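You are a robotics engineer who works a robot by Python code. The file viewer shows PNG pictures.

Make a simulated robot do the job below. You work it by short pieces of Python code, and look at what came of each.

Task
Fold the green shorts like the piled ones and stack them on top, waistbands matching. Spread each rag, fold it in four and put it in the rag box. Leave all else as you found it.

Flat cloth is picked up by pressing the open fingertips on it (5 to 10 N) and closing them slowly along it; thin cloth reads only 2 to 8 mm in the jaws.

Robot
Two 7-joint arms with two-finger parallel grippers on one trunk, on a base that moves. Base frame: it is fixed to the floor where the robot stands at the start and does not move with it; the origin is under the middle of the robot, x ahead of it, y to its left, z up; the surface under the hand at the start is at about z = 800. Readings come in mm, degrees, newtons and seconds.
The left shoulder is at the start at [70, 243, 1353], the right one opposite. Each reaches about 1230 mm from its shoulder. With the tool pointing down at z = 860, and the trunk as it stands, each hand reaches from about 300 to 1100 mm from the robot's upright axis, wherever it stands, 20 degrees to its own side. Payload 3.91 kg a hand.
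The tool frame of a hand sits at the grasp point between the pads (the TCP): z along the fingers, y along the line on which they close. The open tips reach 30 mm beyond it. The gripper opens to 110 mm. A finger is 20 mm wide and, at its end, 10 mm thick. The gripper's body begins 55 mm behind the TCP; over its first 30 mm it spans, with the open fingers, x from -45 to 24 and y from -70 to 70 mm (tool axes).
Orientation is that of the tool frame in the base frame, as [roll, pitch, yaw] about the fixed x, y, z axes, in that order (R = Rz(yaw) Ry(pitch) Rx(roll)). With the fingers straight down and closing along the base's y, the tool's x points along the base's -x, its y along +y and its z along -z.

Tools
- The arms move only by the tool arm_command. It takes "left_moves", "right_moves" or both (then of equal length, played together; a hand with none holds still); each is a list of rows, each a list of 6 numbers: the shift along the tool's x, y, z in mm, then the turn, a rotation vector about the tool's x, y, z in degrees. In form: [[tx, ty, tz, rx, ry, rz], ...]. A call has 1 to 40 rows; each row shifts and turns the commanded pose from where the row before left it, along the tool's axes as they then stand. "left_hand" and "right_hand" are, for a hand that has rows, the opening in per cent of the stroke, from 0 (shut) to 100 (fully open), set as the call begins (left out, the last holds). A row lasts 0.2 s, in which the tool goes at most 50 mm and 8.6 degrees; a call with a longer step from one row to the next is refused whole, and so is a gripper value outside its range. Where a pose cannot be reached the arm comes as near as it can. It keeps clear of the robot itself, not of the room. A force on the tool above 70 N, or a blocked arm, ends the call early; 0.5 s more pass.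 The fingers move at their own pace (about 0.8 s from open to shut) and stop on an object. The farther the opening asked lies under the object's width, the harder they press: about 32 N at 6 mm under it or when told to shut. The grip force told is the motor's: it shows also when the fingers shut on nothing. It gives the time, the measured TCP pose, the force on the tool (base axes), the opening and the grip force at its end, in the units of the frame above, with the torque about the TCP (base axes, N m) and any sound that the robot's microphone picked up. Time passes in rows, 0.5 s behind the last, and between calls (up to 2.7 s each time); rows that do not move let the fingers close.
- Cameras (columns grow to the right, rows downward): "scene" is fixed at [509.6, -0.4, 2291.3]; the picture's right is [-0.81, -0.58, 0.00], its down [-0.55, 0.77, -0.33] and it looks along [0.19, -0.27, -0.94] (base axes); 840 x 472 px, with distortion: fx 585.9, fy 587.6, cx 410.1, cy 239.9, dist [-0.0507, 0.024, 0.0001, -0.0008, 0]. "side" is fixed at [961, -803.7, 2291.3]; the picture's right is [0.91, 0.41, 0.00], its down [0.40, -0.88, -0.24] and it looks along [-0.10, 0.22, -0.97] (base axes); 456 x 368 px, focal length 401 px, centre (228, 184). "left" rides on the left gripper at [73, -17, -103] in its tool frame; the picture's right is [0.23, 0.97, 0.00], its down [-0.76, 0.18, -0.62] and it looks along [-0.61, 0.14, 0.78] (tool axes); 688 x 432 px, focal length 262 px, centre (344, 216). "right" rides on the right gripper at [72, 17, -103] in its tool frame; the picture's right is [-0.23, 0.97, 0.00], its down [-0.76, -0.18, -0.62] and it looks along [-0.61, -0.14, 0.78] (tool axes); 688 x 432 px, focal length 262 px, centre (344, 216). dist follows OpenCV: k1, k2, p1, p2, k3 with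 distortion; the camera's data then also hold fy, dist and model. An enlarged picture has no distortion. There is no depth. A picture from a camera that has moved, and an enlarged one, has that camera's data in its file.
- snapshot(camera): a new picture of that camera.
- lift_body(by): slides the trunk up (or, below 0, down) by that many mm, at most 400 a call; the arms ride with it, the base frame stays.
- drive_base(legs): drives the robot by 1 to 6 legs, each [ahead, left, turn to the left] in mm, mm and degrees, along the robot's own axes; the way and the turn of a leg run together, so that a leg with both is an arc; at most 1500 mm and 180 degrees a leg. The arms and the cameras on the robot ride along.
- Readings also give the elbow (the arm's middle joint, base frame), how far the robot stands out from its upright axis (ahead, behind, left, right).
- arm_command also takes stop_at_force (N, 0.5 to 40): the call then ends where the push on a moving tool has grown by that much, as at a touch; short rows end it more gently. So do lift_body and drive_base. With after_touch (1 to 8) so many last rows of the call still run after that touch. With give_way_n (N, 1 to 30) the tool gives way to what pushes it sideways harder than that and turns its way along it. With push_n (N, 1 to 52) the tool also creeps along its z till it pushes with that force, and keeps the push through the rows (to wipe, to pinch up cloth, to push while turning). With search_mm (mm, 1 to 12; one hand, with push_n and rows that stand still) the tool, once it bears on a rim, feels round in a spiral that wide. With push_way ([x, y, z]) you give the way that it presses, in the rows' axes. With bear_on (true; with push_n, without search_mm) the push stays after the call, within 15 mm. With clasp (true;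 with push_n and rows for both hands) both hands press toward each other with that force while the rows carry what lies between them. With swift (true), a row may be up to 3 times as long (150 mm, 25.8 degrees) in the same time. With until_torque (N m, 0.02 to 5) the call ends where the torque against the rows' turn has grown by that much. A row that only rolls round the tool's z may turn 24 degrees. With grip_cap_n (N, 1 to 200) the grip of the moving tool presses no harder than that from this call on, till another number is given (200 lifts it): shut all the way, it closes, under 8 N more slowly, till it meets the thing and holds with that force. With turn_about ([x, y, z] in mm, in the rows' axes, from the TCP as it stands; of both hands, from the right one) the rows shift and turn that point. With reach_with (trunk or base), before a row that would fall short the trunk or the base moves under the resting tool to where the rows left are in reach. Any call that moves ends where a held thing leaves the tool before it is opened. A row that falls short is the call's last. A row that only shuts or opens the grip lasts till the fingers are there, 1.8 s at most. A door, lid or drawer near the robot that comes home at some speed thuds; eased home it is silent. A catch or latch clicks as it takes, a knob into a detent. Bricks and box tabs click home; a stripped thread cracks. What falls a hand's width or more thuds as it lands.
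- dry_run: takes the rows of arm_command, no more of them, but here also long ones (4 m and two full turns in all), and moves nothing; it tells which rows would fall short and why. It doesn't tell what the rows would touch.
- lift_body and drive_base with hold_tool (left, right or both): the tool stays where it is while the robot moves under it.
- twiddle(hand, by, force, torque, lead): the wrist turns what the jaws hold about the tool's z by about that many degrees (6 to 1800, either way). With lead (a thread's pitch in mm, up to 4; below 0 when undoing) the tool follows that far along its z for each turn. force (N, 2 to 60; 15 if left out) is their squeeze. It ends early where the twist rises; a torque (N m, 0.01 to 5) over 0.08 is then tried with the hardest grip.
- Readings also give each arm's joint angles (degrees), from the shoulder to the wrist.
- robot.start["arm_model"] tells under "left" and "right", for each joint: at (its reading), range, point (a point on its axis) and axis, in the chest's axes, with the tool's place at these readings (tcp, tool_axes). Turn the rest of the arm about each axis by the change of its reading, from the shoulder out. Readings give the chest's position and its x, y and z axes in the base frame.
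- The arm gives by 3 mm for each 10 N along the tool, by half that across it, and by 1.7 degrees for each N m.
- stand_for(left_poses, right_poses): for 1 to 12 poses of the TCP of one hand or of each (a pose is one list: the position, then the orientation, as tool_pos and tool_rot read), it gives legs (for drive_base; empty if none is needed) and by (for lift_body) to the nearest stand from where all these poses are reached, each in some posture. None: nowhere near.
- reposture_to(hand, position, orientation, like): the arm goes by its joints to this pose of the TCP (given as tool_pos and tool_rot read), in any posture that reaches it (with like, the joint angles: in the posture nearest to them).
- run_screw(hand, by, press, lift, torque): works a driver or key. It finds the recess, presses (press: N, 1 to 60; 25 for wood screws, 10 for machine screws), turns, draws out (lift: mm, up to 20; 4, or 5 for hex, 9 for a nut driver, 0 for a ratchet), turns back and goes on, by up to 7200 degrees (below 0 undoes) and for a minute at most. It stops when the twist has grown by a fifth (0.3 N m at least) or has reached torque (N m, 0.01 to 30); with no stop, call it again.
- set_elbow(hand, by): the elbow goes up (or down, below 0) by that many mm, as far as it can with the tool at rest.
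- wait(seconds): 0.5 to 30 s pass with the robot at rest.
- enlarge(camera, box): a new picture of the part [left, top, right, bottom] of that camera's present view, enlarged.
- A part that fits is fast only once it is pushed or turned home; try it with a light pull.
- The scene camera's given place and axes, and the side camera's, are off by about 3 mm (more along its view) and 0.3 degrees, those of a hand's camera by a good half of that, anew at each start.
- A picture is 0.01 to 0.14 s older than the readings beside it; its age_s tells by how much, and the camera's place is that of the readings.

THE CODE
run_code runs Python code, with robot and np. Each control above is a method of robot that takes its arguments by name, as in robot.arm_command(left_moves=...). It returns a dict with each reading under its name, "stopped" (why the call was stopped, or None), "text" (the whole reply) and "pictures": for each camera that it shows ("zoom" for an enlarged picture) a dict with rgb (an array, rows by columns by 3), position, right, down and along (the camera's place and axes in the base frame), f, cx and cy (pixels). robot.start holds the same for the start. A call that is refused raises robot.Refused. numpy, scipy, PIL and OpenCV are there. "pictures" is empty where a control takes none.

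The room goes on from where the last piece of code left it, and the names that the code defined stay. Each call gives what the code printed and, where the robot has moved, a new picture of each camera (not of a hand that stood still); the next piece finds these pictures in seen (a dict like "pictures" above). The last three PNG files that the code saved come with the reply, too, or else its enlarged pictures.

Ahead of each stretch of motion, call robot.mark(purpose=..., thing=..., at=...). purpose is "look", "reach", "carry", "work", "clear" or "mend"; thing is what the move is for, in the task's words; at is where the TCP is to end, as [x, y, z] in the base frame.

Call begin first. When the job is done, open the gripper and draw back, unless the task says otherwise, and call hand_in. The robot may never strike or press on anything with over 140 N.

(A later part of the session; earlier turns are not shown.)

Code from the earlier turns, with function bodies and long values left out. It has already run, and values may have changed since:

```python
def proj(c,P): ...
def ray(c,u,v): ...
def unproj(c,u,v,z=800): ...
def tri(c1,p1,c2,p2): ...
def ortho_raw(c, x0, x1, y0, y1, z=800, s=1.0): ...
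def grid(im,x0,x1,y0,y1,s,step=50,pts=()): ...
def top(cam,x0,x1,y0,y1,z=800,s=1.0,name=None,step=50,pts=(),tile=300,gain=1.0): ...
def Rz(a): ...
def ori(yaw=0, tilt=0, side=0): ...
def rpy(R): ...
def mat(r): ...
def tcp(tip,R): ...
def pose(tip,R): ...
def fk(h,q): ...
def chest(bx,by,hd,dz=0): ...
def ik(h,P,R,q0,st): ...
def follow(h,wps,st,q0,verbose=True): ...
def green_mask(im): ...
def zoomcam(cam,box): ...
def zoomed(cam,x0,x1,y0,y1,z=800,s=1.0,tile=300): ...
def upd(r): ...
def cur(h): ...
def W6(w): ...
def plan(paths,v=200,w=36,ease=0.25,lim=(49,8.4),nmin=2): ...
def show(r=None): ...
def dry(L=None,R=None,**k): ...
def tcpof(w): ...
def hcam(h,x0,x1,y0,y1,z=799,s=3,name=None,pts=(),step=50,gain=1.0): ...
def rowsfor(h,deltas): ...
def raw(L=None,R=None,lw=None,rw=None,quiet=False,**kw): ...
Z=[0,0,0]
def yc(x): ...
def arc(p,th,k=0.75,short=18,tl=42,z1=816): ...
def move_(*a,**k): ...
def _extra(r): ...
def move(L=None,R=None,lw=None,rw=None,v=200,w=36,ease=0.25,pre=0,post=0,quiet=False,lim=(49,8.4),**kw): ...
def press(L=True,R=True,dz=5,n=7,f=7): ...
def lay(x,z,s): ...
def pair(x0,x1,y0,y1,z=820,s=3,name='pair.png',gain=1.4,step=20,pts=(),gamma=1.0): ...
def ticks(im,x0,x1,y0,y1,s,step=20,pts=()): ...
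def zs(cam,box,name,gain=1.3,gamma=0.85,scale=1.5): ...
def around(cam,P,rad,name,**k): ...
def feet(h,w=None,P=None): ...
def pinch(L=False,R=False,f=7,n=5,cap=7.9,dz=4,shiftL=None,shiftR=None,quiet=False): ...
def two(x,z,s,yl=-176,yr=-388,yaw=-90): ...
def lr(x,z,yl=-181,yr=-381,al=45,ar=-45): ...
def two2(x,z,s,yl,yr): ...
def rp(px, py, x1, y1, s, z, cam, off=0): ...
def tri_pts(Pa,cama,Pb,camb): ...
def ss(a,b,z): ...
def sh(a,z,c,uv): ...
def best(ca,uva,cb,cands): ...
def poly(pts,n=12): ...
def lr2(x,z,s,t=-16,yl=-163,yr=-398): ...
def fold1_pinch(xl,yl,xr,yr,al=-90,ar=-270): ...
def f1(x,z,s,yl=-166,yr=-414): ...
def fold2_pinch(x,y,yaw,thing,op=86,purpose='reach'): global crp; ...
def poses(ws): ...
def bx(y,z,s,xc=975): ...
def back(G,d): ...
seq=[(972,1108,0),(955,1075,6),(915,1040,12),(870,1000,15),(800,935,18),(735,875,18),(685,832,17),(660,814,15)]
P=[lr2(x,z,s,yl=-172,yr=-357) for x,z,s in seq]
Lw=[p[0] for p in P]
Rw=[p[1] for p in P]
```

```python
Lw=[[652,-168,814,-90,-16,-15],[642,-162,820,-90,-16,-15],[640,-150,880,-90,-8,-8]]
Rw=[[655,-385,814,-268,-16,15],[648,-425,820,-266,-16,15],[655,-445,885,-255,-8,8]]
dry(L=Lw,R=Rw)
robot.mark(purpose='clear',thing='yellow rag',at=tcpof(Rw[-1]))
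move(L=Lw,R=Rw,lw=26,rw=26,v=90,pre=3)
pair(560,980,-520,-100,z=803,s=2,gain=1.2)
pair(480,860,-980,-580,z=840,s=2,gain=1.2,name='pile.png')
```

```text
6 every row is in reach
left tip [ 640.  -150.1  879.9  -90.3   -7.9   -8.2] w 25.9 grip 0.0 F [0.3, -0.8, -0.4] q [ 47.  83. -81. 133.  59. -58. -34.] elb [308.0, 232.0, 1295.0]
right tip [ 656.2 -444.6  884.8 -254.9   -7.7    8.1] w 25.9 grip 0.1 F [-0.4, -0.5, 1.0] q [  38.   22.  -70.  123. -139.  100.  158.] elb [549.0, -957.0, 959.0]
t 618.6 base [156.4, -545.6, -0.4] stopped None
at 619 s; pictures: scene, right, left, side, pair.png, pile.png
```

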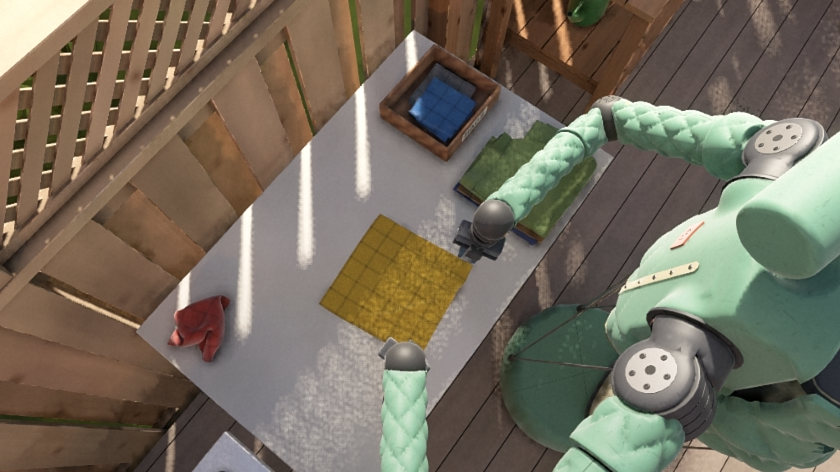

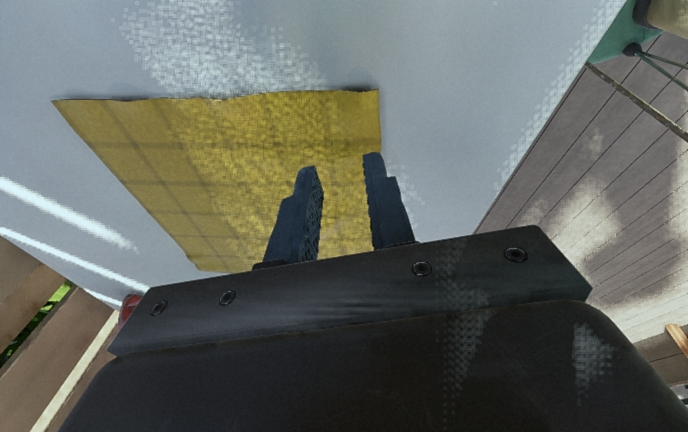

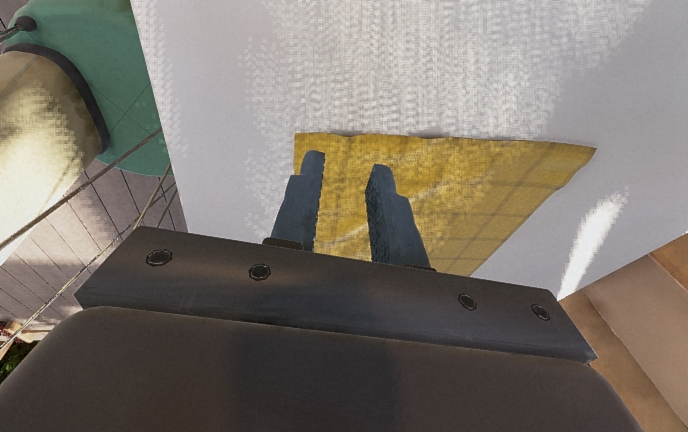

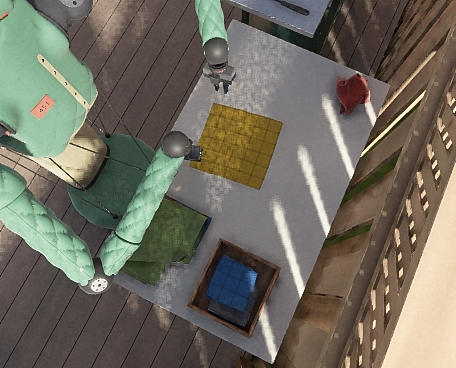

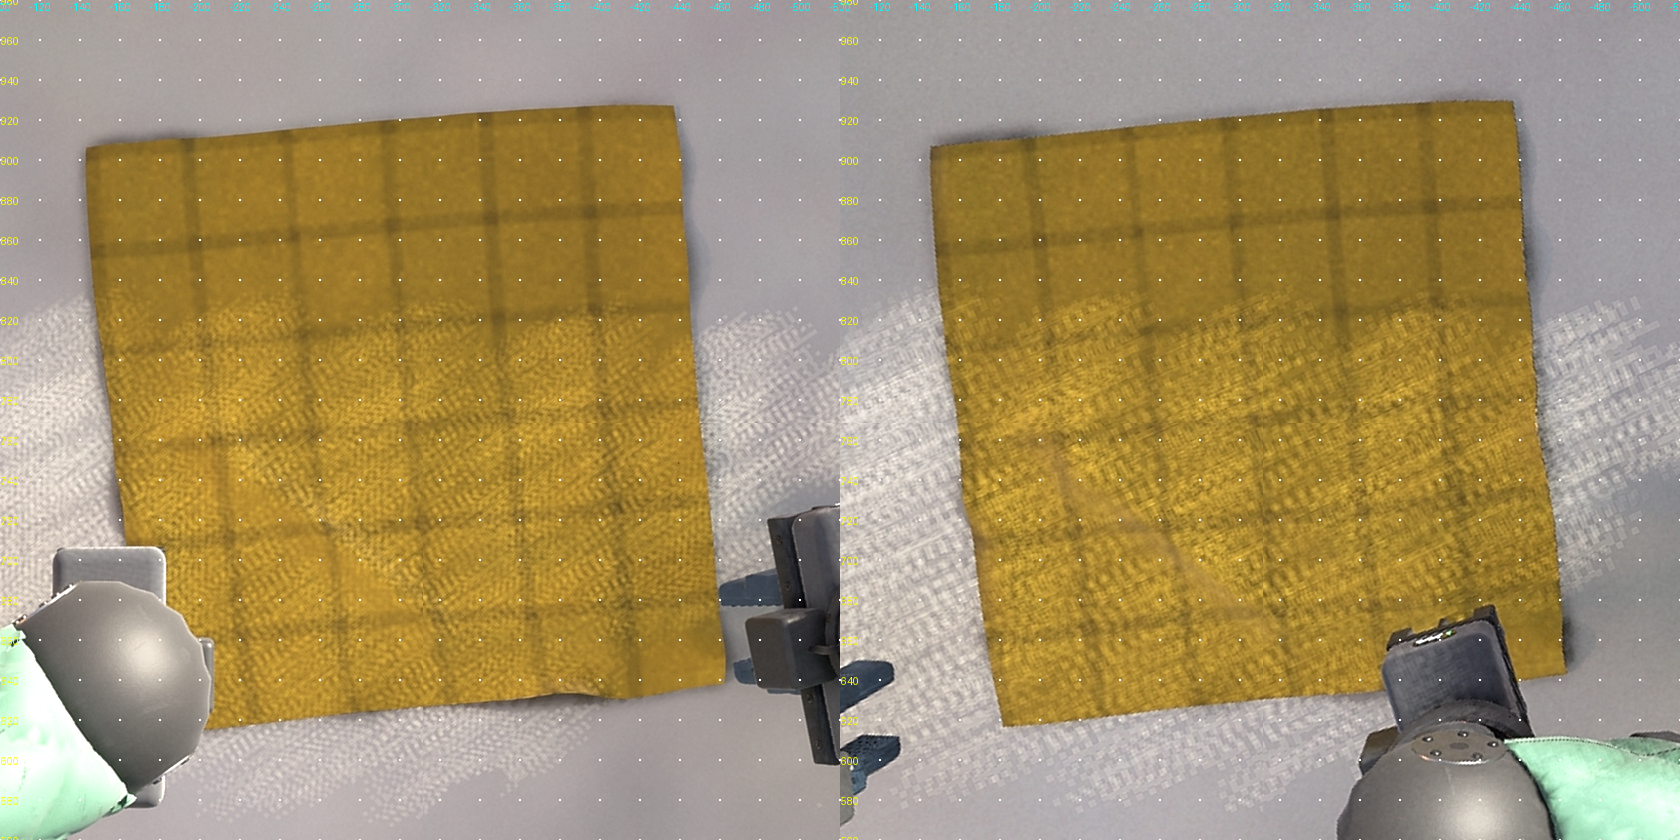

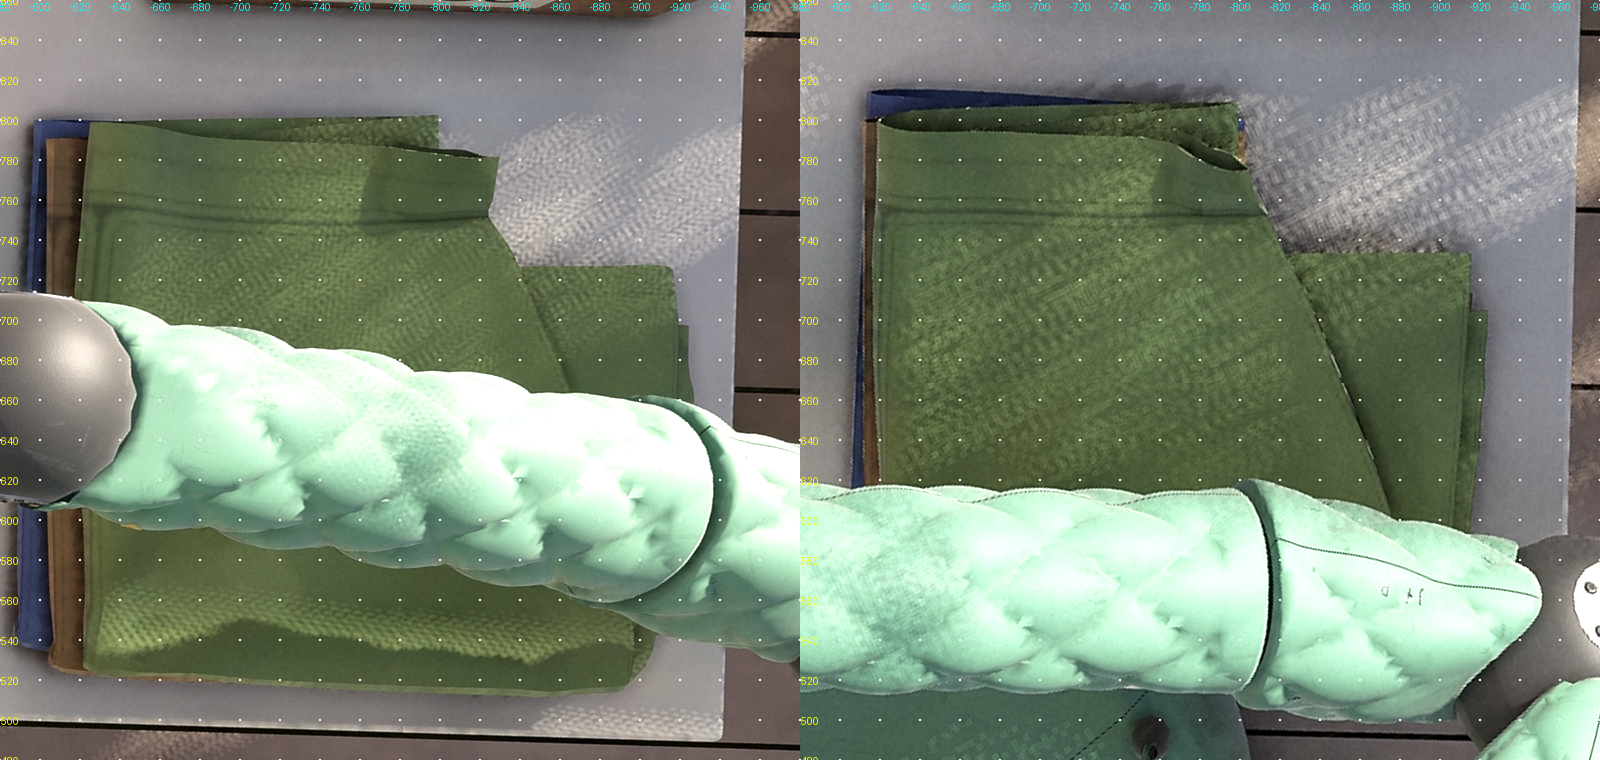

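```python
robot.mark(purpose='reach',thing='yellow rag (mid-line for the first fold)',at=tcpof([783,-429,803,-265.4,0,0]))
r=upd(robot.set_elbow(hand='right',by=150)); show()
Lw=[[745,-177,862,-86,0,0],[763,-180,835,-85.4,0,0],[763,-180,809.5,-85.4,0,0]]
Rw=[[765,-432,862,-264,0,0],[783,-429,835,-265.4,0,0],[783,-429,809.5,-265.4,0,0]]
dry(L=Lw,R=Rw)
move(L=Lw,R=Rw,lw=50,rw=50,v=120)
pinch(L=True,R=True,quiet=True)
raw(L=[Z]*2,R=[Z]*2,lw=0,rw=0,grip_cap_n=30)
```

```text
left tip [ 640.3 -149.7  879.3  -90.3   -7.9   -8.2] w 25.9 grip 0.0 F [0.3, -1.1, -0.7] q [ 47.  84. -81. 133.  59. -58. -34.] elb [307.0, 232.0, 1295.0]
right tip [ 656.3 -444.5  884.8 -255.    -7.7    8.1] w 25.9 grip 0.0 F [-0.9, -0.7, 0.6] q [  60.   25.  -92.  123. -128.   84.  173.] elb [659.0, -984.0, 1101.0]
t 620.3 base [156.4, -545.6, -0.4] stopped None
6 every row is in reach
left tip [ 762.7 -179.5  809.8  -85.3   -0.2    0.2] w 49.9 grip 0.0 F [0.3, -0.6, -0.5] q [ 52.  65. -83. 114.  64. -72. -32.] elb [442.0, 172.0, 1202.0]
right tip [ 781.8 -428.5  810.1 -265.3   -0.1   -0.2] w 49.9 grip 0.0 F [-0.7, -0.5, 0.5] q [  55.   18.  -84.  100. -124.   90.  165.] elb [655.0, -918.0, 1057.0]
t 623.1 base [156.4, -545.6, -0.4] stopped None
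pressed [('left', np.float64(801.5), [-1.4, 0.0, 8.1]), ('right', np.float64(801.5), [-1.5, -2.8, 7.7])]
left tip [ 763.  -180.5  801.5  -85.2    0.2   -0. ] w 2.9 grip 32.4 F [0.6, -0.5, 9.2] q [ 52.  64. -83. 114.  63. -72. -32.] elb [444.0, 169.0, 1197.0]
right tip [ 781.9 -428.1  801.5 -265.1    0.     0.2] w 2.6 grip 32.3 F [-0.9, 0.5, 8.0] q [  54.   18.  -84.   99. -125.   89.  165.] elb [653.0, -916.0, 1053.0]
t 629.3 base [156.4, -545.6, -0.4] stopped None
at 629 s; pictures: scene, right, left, side
```

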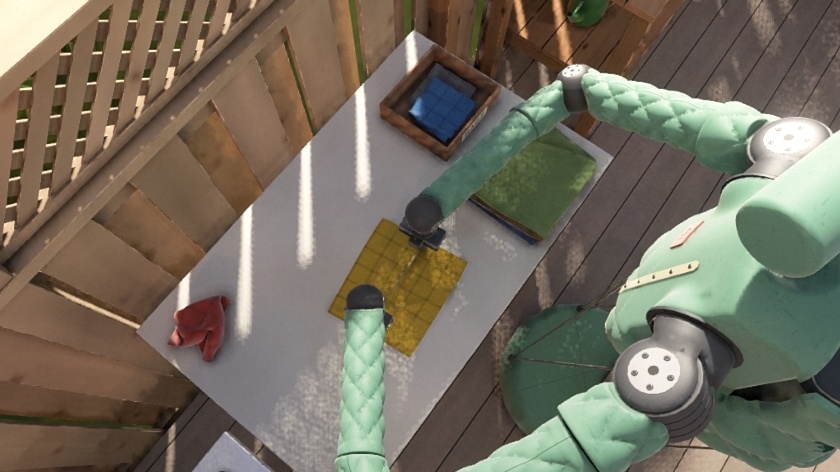

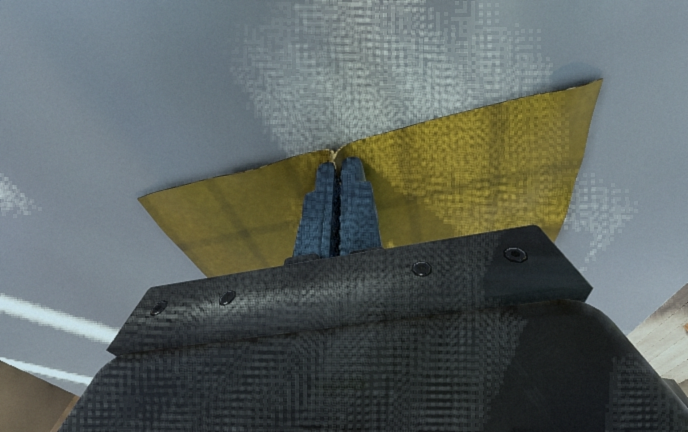

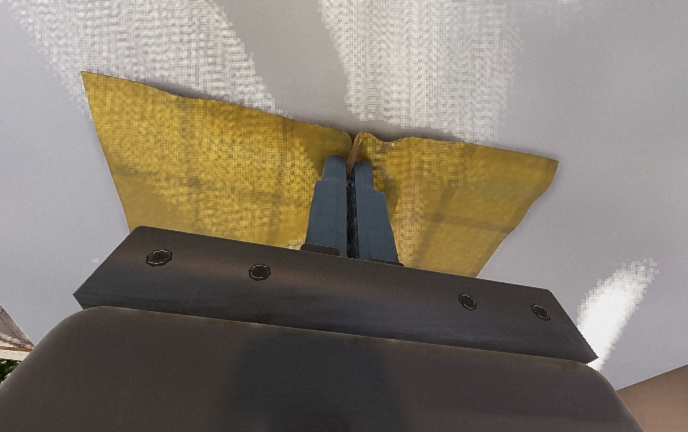

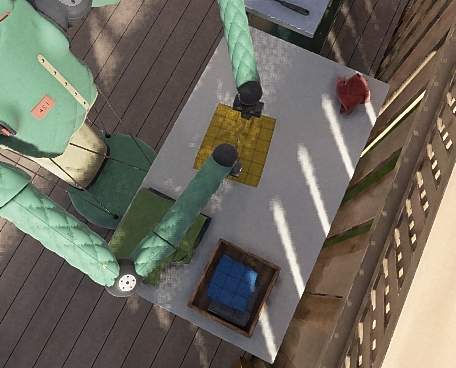

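```python
Lw=[[764,-180.5,850,-87,0,5],[765,-180.5,905,-89,0,15],[765,-180.5,948,-90,0,25]]
Rw=[[779,-428.5,850,-267,0,-5],[770,-428.5,905,-269,0,-15],[763,-428.5,948,-270,0,-25]]
seq=[(785,925,25),(830,908,25),(882,874,22),(925,836,18),(962,813,15)]
P=[f1(x,z,s,-180.5,-428.5) for x,z,s in seq]
L2=[p[0] for p in P]; R2=[p[1] for p in P]
for p in R2: p[0]-=4
dry(L=Lw+L2,R=Rw+R2)
robot.mark(purpose='work',thing='yellow rag (first fold)',at=tcpof(L2[-1]))
move(L=Lw,R=Rw,v=110)
cr=zs('right',[220,0,460,220],'a.png',gain=1.3)
cl=zs('left',[230,0,470,220],'b.png',gain=1.3)
```

```text
14 every row is in reach
OFF left [ 0.7  1.5 -3.7  0.  -0.2 -0.1]
OFF right [ 0.9 -0.5 -4.4  0.   0.  -0.1]
left tip [ 765.7 -179.   944.3  -90.    -0.2   24.9] w 2.6 grip 31.9 F [0.4, -1.0, -0.4] q [ 63.  62. -79. 109.  92. -98. -42.] elb [489.0, 158.0, 1234.0]
right tip [ 763.9 -429.   943.6 -270.     0.   -25.1] w 2.6 grip 32.0 F [-0.2, -0.7, 0.5] q [ 62.  16. -78.  97. -92. 101. 170.] elb [692.0, -908.0, 1113.0]
t 631.8 base [156.4, -545.6, -0.4] stopped None
at 633 s; pictures: scene, right, left, side, a.png, b.png
```

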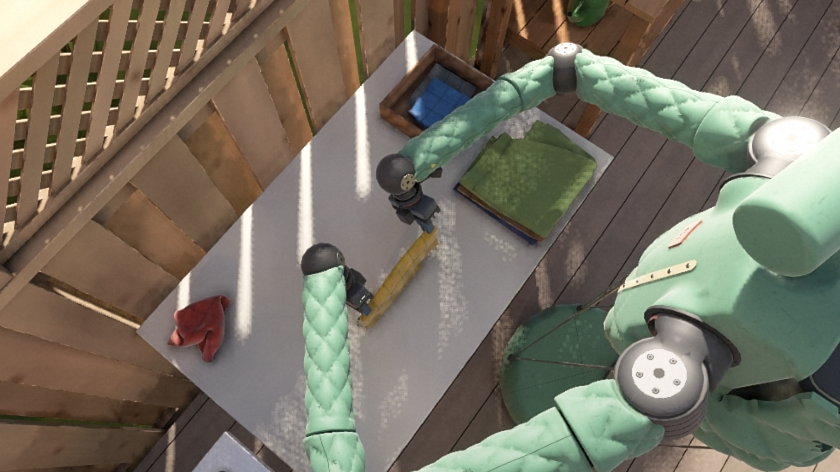

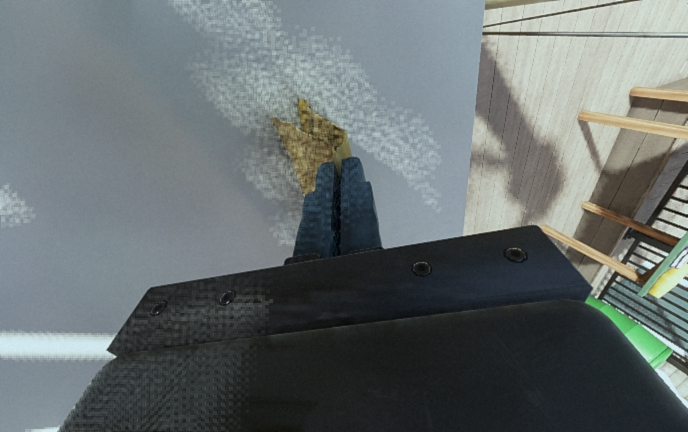

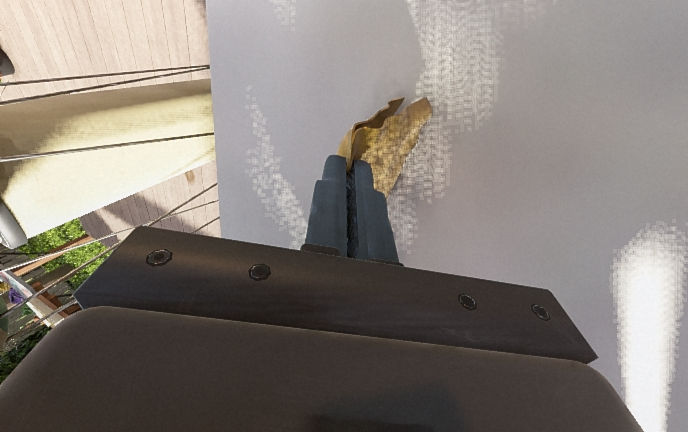

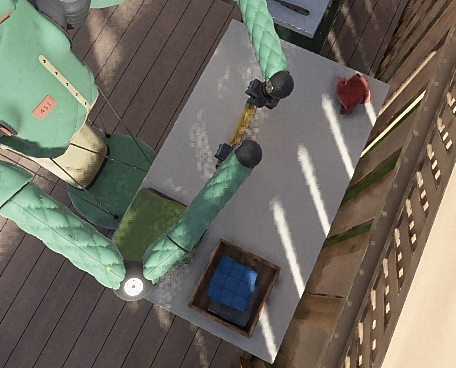

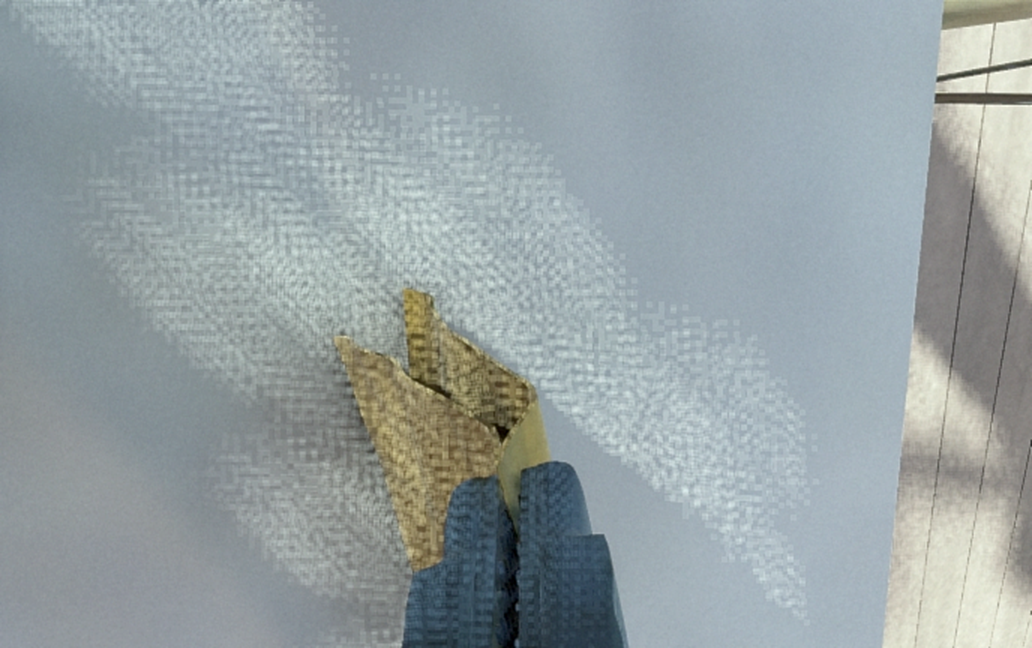

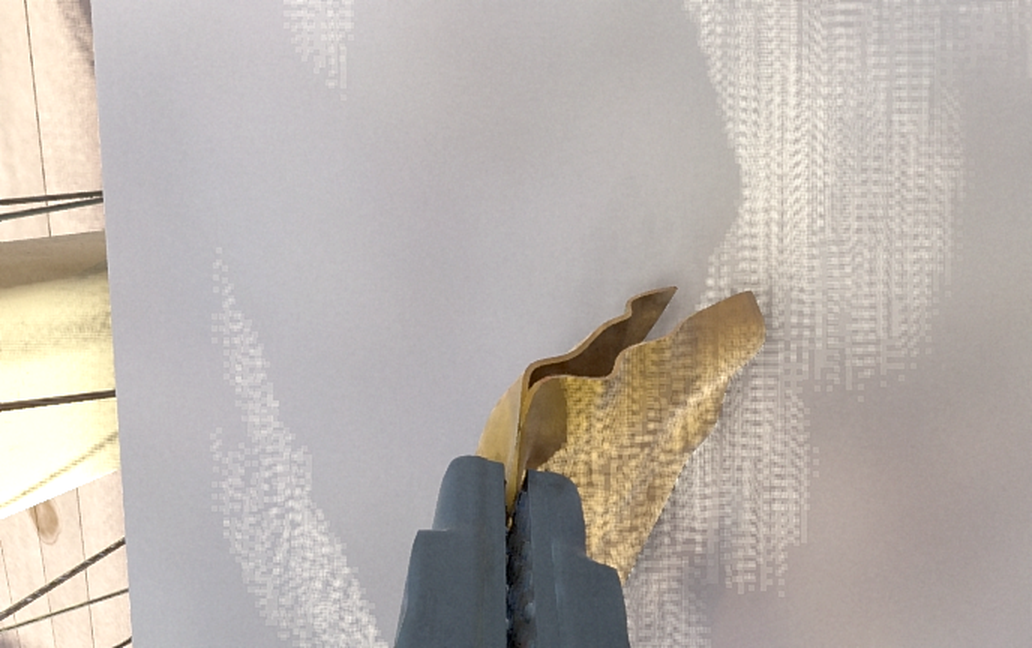

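```python
move(L=L2,R=R2,v=110)
pair(720,1060,-480,-130,z=805,s=2.4,gain=1.2)
```

```text
left tip [ 961.1 -181.1  813.1  -89.9   -0.2   15.2] w 2.6 grip 31.9 F [0.2, -0.9, -0.8] q [ 61.  46. -80.  79.  80. -88. -57.] elb [589.0, 57.0, 1169.0]
right tip [ 957.6 -429.8  813.7 -269.9   -0.1  -15.2] w 2.6 grip 32.1 F [-0.3, -0.5, 0.7] q [  63.    8.  -82.   66. -104.   90.  146.] elb [709.0, -829.0, 1118.0]
t 637.2 base [156.4, -545.6, -0.4] stopped None
at 637 s; pictures: scene, right, left, side, pair.png
```

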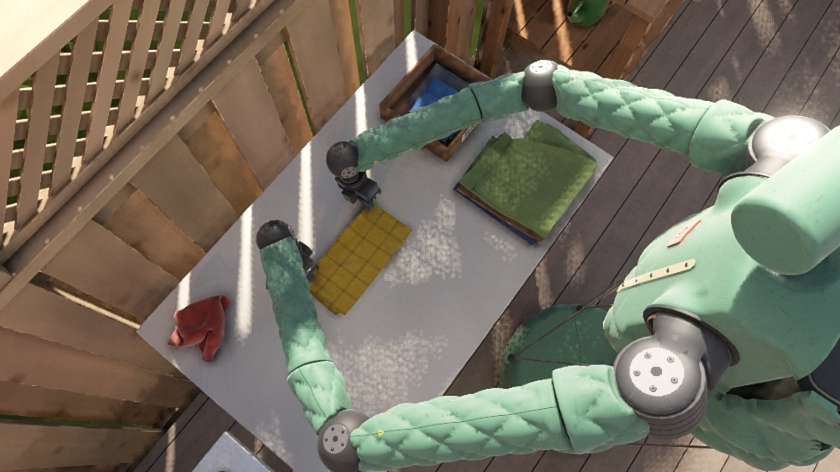

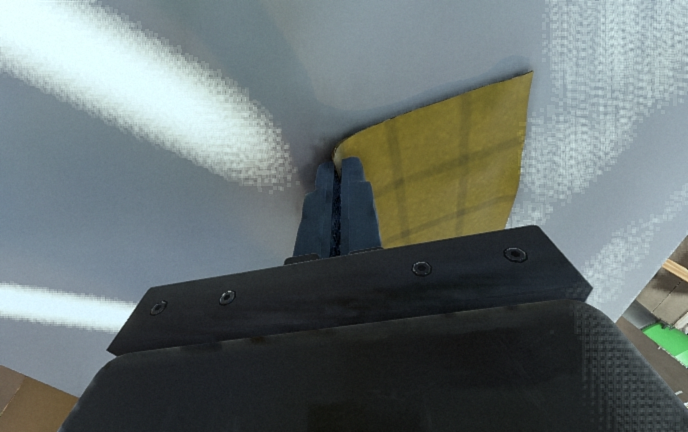

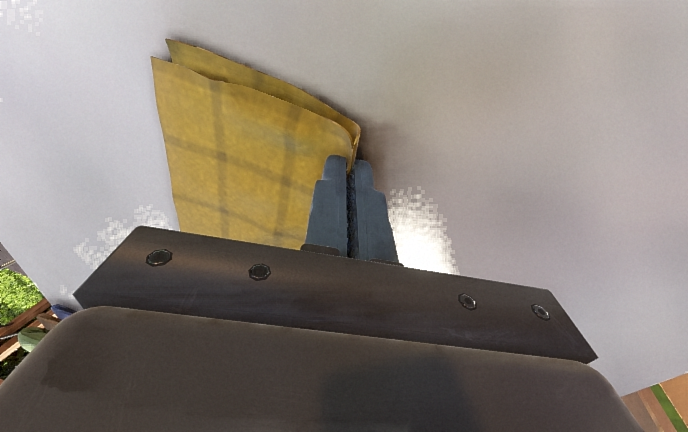

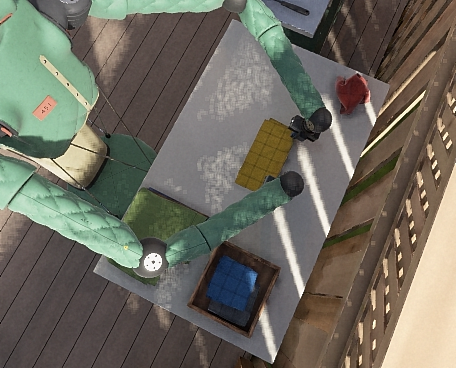

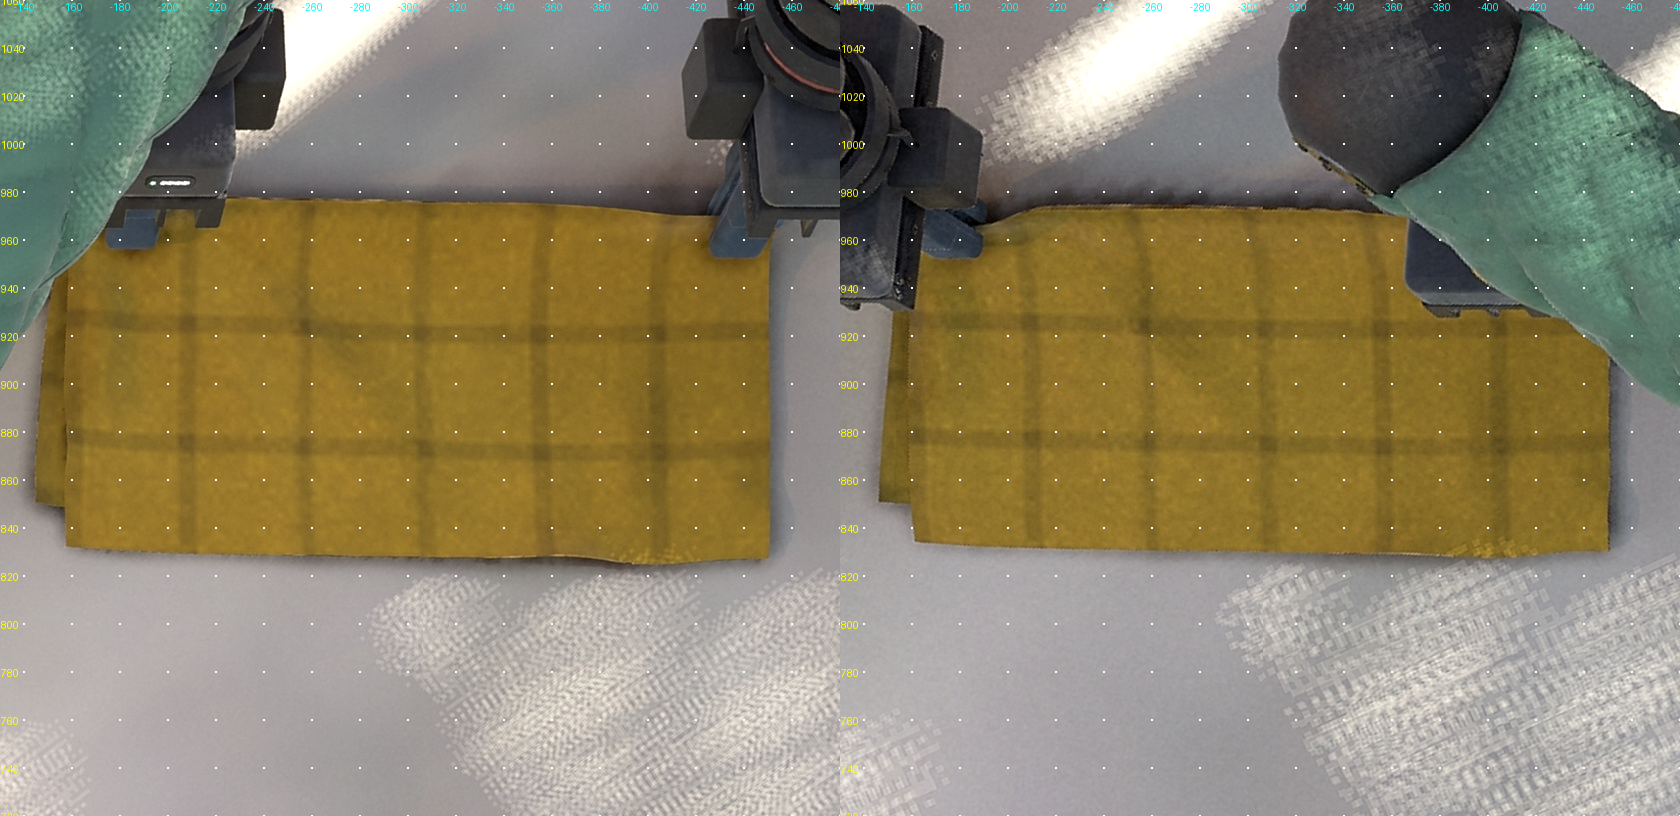

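```python
Lw=[[972,-181,813,-90,0,15],[980,-178,835,-88,0,12],[940,-175,890,-65,0,5]]
Rw=[[969,-430,813,-270,0,-15],[977,-432,835,-268,0,-12],[985,-432,890,-245,0,-5]]
robot.mark(purpose='clear',thing='yellow rag',at=tcpof(Lw[-1]))
raw(L=[[4,0,0]]*3,R=[[4,0,0]]*3,lw=24,rw=24,quiet=True)
move(L=Lw[1:],R=Rw[1:],v=110)
pair(740,1060,-480,-130,z=806,s=2.4,gain=1.2)
hcam('right',780,1040,-500,-130,z=804,s=3,step=20,gain=1.2)
```

```text
left tip [ 939.8 -174.7  890.   -64.9   -0.1    4.9] w 23.7 grip 0.0 F [0.7, -0.9, -0.6] q [ 62.  54. -76.  94.  77. -84. -26.] elb [541.0, 113.0, 1201.0]
right tip [ 985.5 -431.9  889.4 -244.9    0.    -5.1] w 24.3 grip 0.1 F [-0.4, -0.8, 0.3] q [  69.   10.  -85.   73. -107.   89.  127.] elb [729.0, -851.0, 1171.0]
t 640.0 base [156.4, -545.6, -0.4] stopped None
at 640 s; pictures: scene, right, left, side, pair.png, h_right.png
```

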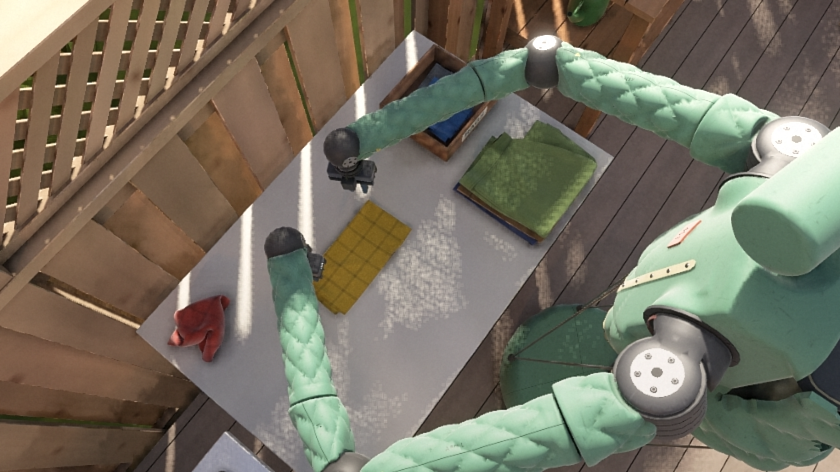

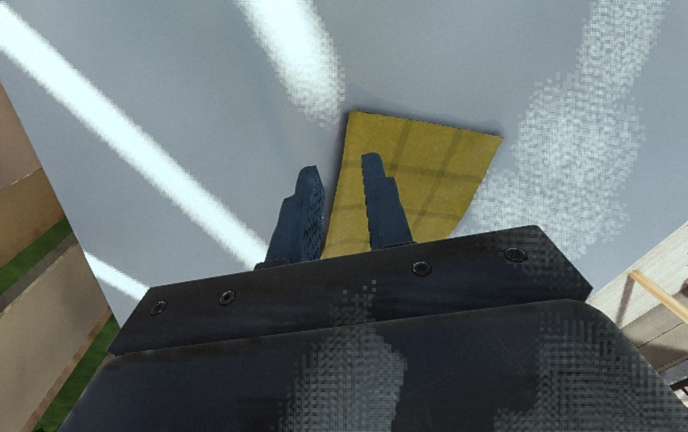

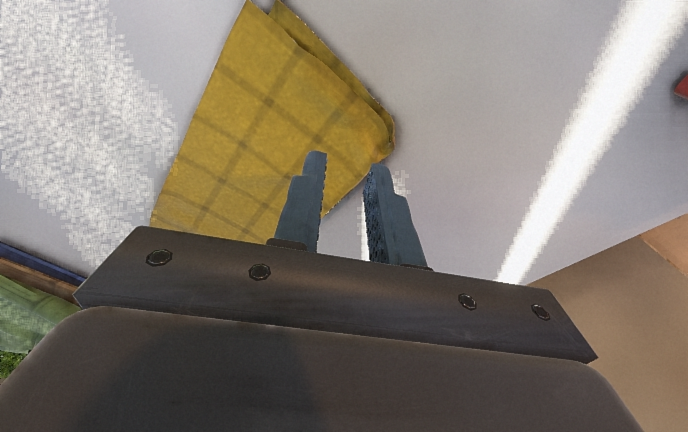

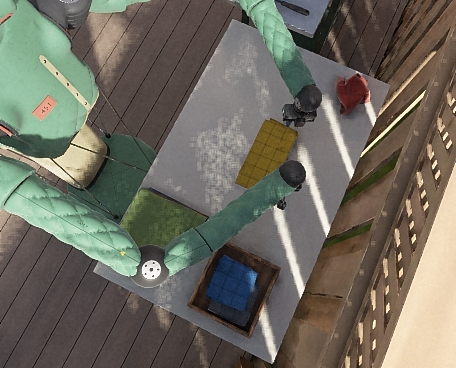

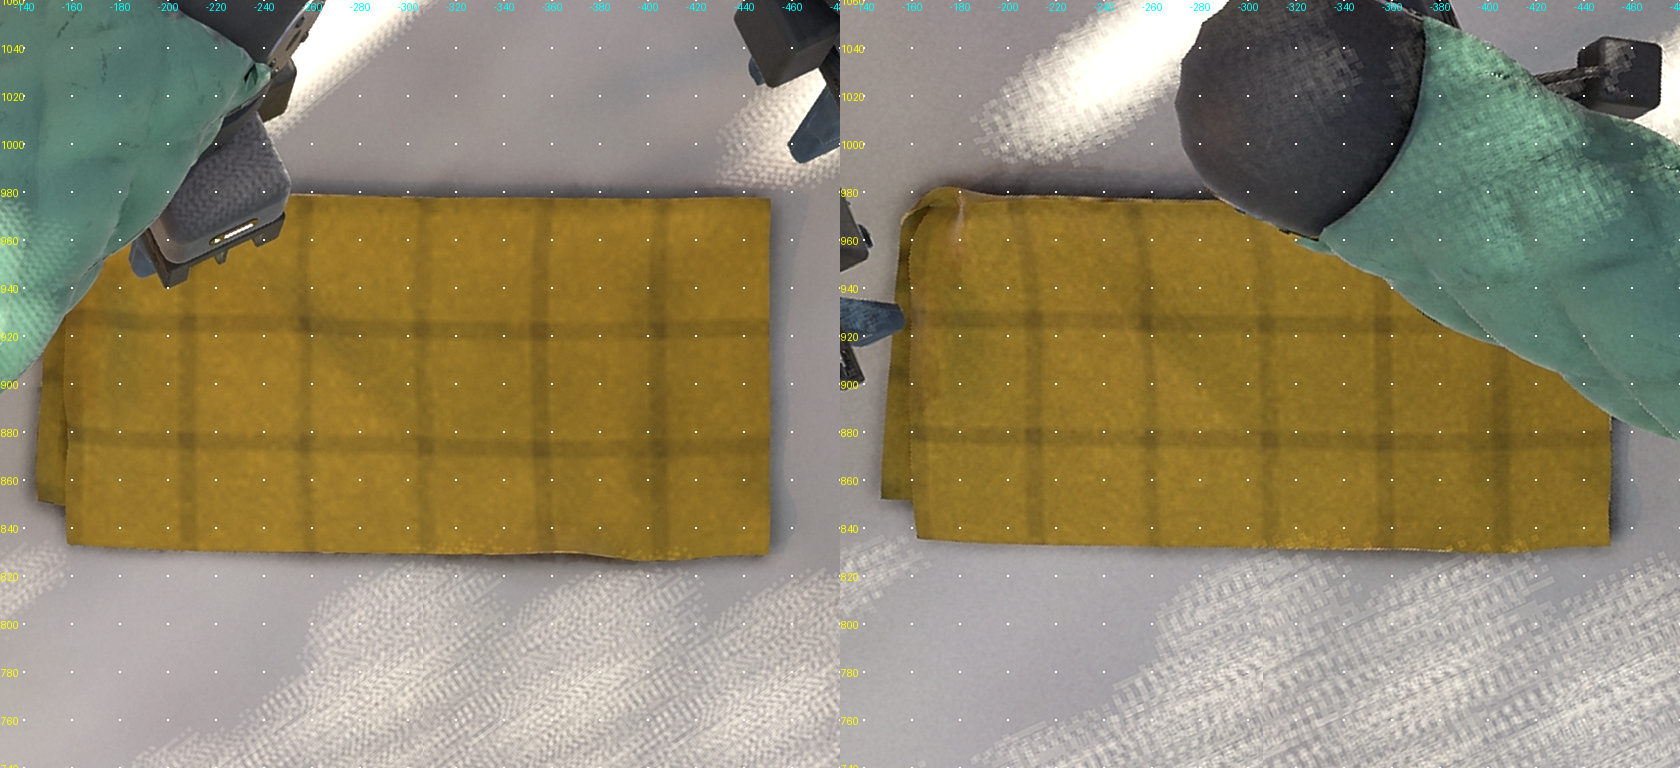

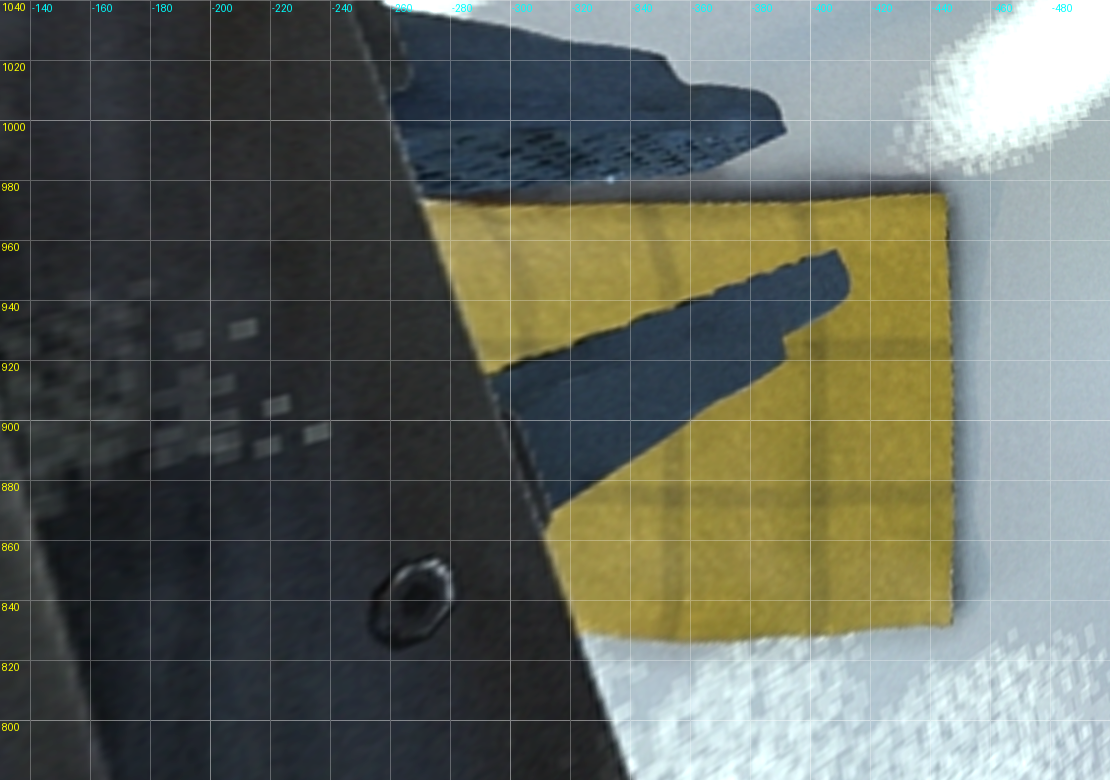

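```python
Lw=[[865,-205,885,-28,-3,0],[855,-275,858,-2,-7,0],[855,-297,835,0,-7,0],[855,-297,813,0,-7,0]]
Rw=[[985,-400,885,-205,-3,0],[969,-320,858,-182,-7,0],[966,-298,835,-180,-7,0],[966,-298,813,-180,-7,0]]
dry(L=Lw,R=Rw)
robot.mark(purpose='reach',thing='yellow rag (middle line for the second fold)',at=tcpof(Lw[-1]))
move(L=Lw,R=Rw,lw=60,rw=60,v=130,w=40)
pinch(L=True,R=True,f=8,quiet=True)
raw(L=[Z]*2,R=[Z]*2,lw=0,rw=0,grip_cap_n=30,quiet=True)
robot.mark(purpose='work',thing='yellow rag (second fold)',at=tcpof([855,-297,968,0,-7,0]))
move(L=[[855,-297,850,0,-7,0]],R=[[966,-298,850,-180,-7,0]],v=80)
cr=zs('right',[220,40,460,220],'a.png',gain=1.3)
cl=zs('left',[230,40,470,220],'b.png',gain=1.3)
```

```text
14 every row is in reach
left tip [ 855.  -296.3  812.2   -0.    -6.8   -0.2] w 59.8 grip 0.0 F [0.3, -0.8, -0.7] q [ 50.  51. -75. 108.  55. -78.  58.] elb [522.0, 92.0, 1128.0]
right tip [ 966.1 -297.9  813.4 -179.9   -6.7    0.2] w 60.5 grip 0.2 F [-0.5, -0.9, 1.1] q [  68.   -4.  -91.   56. -104.   81.   61.] elb [721.0, -716.0, 1153.0]
t 643.4 base [156.4, -545.6, -0.4] stopped None
pressed [('left', np.float64(803.5), [-0.7, -0.8, 7.9]), ('right', np.float64(802.3), [-0.1, -1.5, 6.9])]
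OFF left [-0.6 -0.1 -4.1  0.1  0.3  0.1]
OFF right [-0.3 -0.9 -3.6 -0.1 -0.2  0.2]
left tip [ 854.4 -297.1  845.9    0.1   -6.7    0.1] w 7.7 grip 27.0 F [1.7, -1.0, -0.2] q [ 51.  51. -73. 110.  57. -81.  58.] elb [522.0, 97.0, 1137.0]
right tip [ 965.7 -298.9  846.4 -180.1   -7.2    0.2] w 3.8 grip 7.8 F [-2.0, -0.6, 0.3] q [  69.   -3.  -90.   59. -102.   83.   62.] elb [728.0, -725.0, 1168.0]
t 651.4 base [156.4, -545.6, -0.4] stopped None
at 652 s; pictures: scene, right, left, side, a.png, b.png
```

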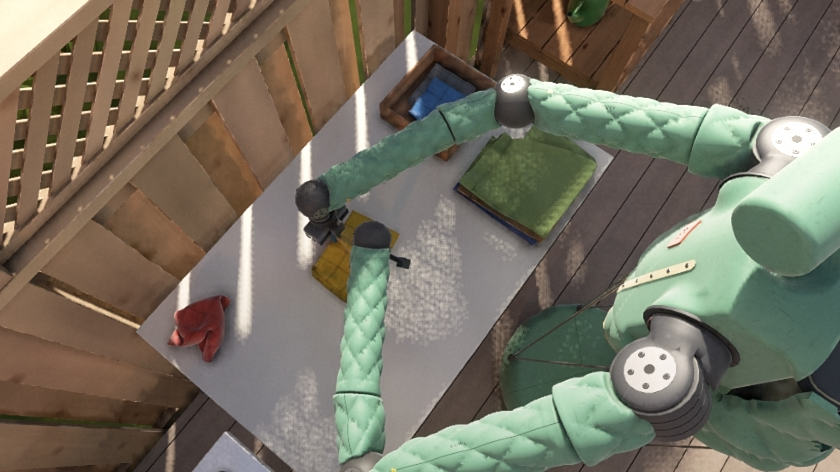

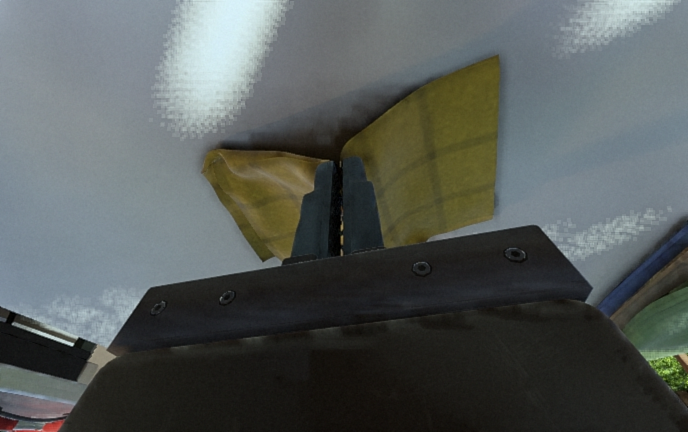

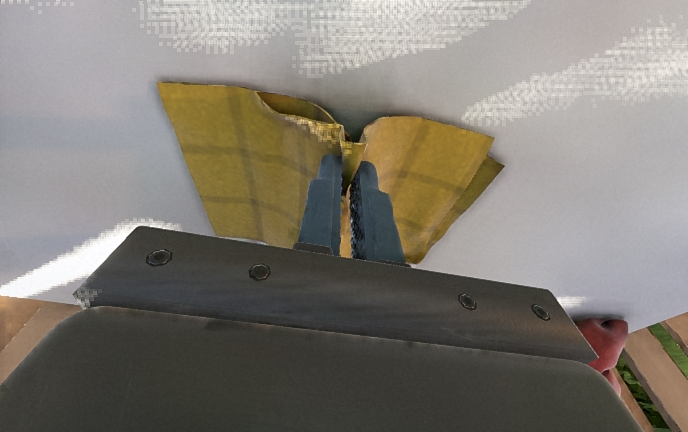

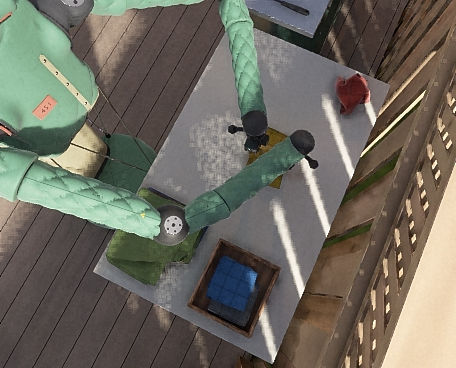

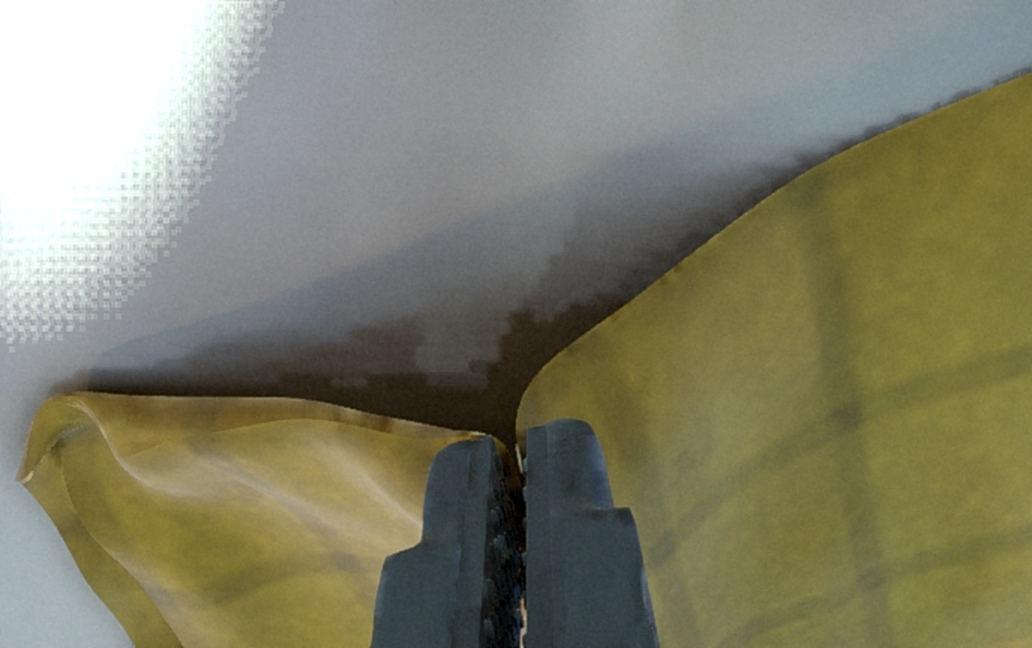

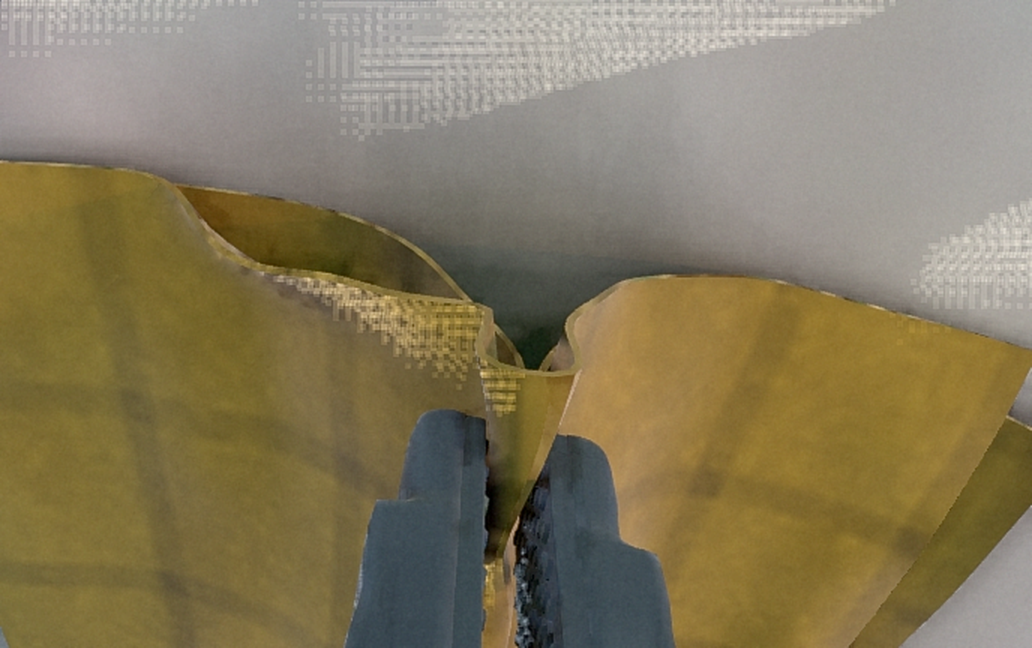

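```python
move(L=[[855,-297,910,0,-7,0],[858,-305,970,-0.5,-7,0]],R=[[966,-298,910,-180,-7,0],[969,-307,970,-180.5,-7,0]],v=110)
cr=zs('right',[220,20,460,220],'a.png',gain=1.3)
cl=zs('left',[230,20,470,220],'b.png',gain=1.3)
pair(850,1130,-960,-650,z=825,s=2.5,gain=1.5,name='box.png')
```

```text
left tip [ 857.7 -305.3  969.9   -0.5   -7.2   -0.1] w 7.4 grip 27.2 F [0.4, -0.9, -0.8] q [ 58.  53. -69. 116.  64. -90.  60.] elb [539.0, 106.0, 1181.0]
right tip [ 968.  -307.4  969.8 -180.3   -6.8   -0.1] w 3.8 grip 7.9 F [-0.8, -0.7, 0.5] q [ 76.   0. -86.  67. -99.  90.  67.] elb [749.0, -754.0, 1228.0]
t 654.0 base [156.4, -545.6, -0.4] stopped None
at 655 s; pictures: scene, right, left, side, a.png, b.png, box.png
```

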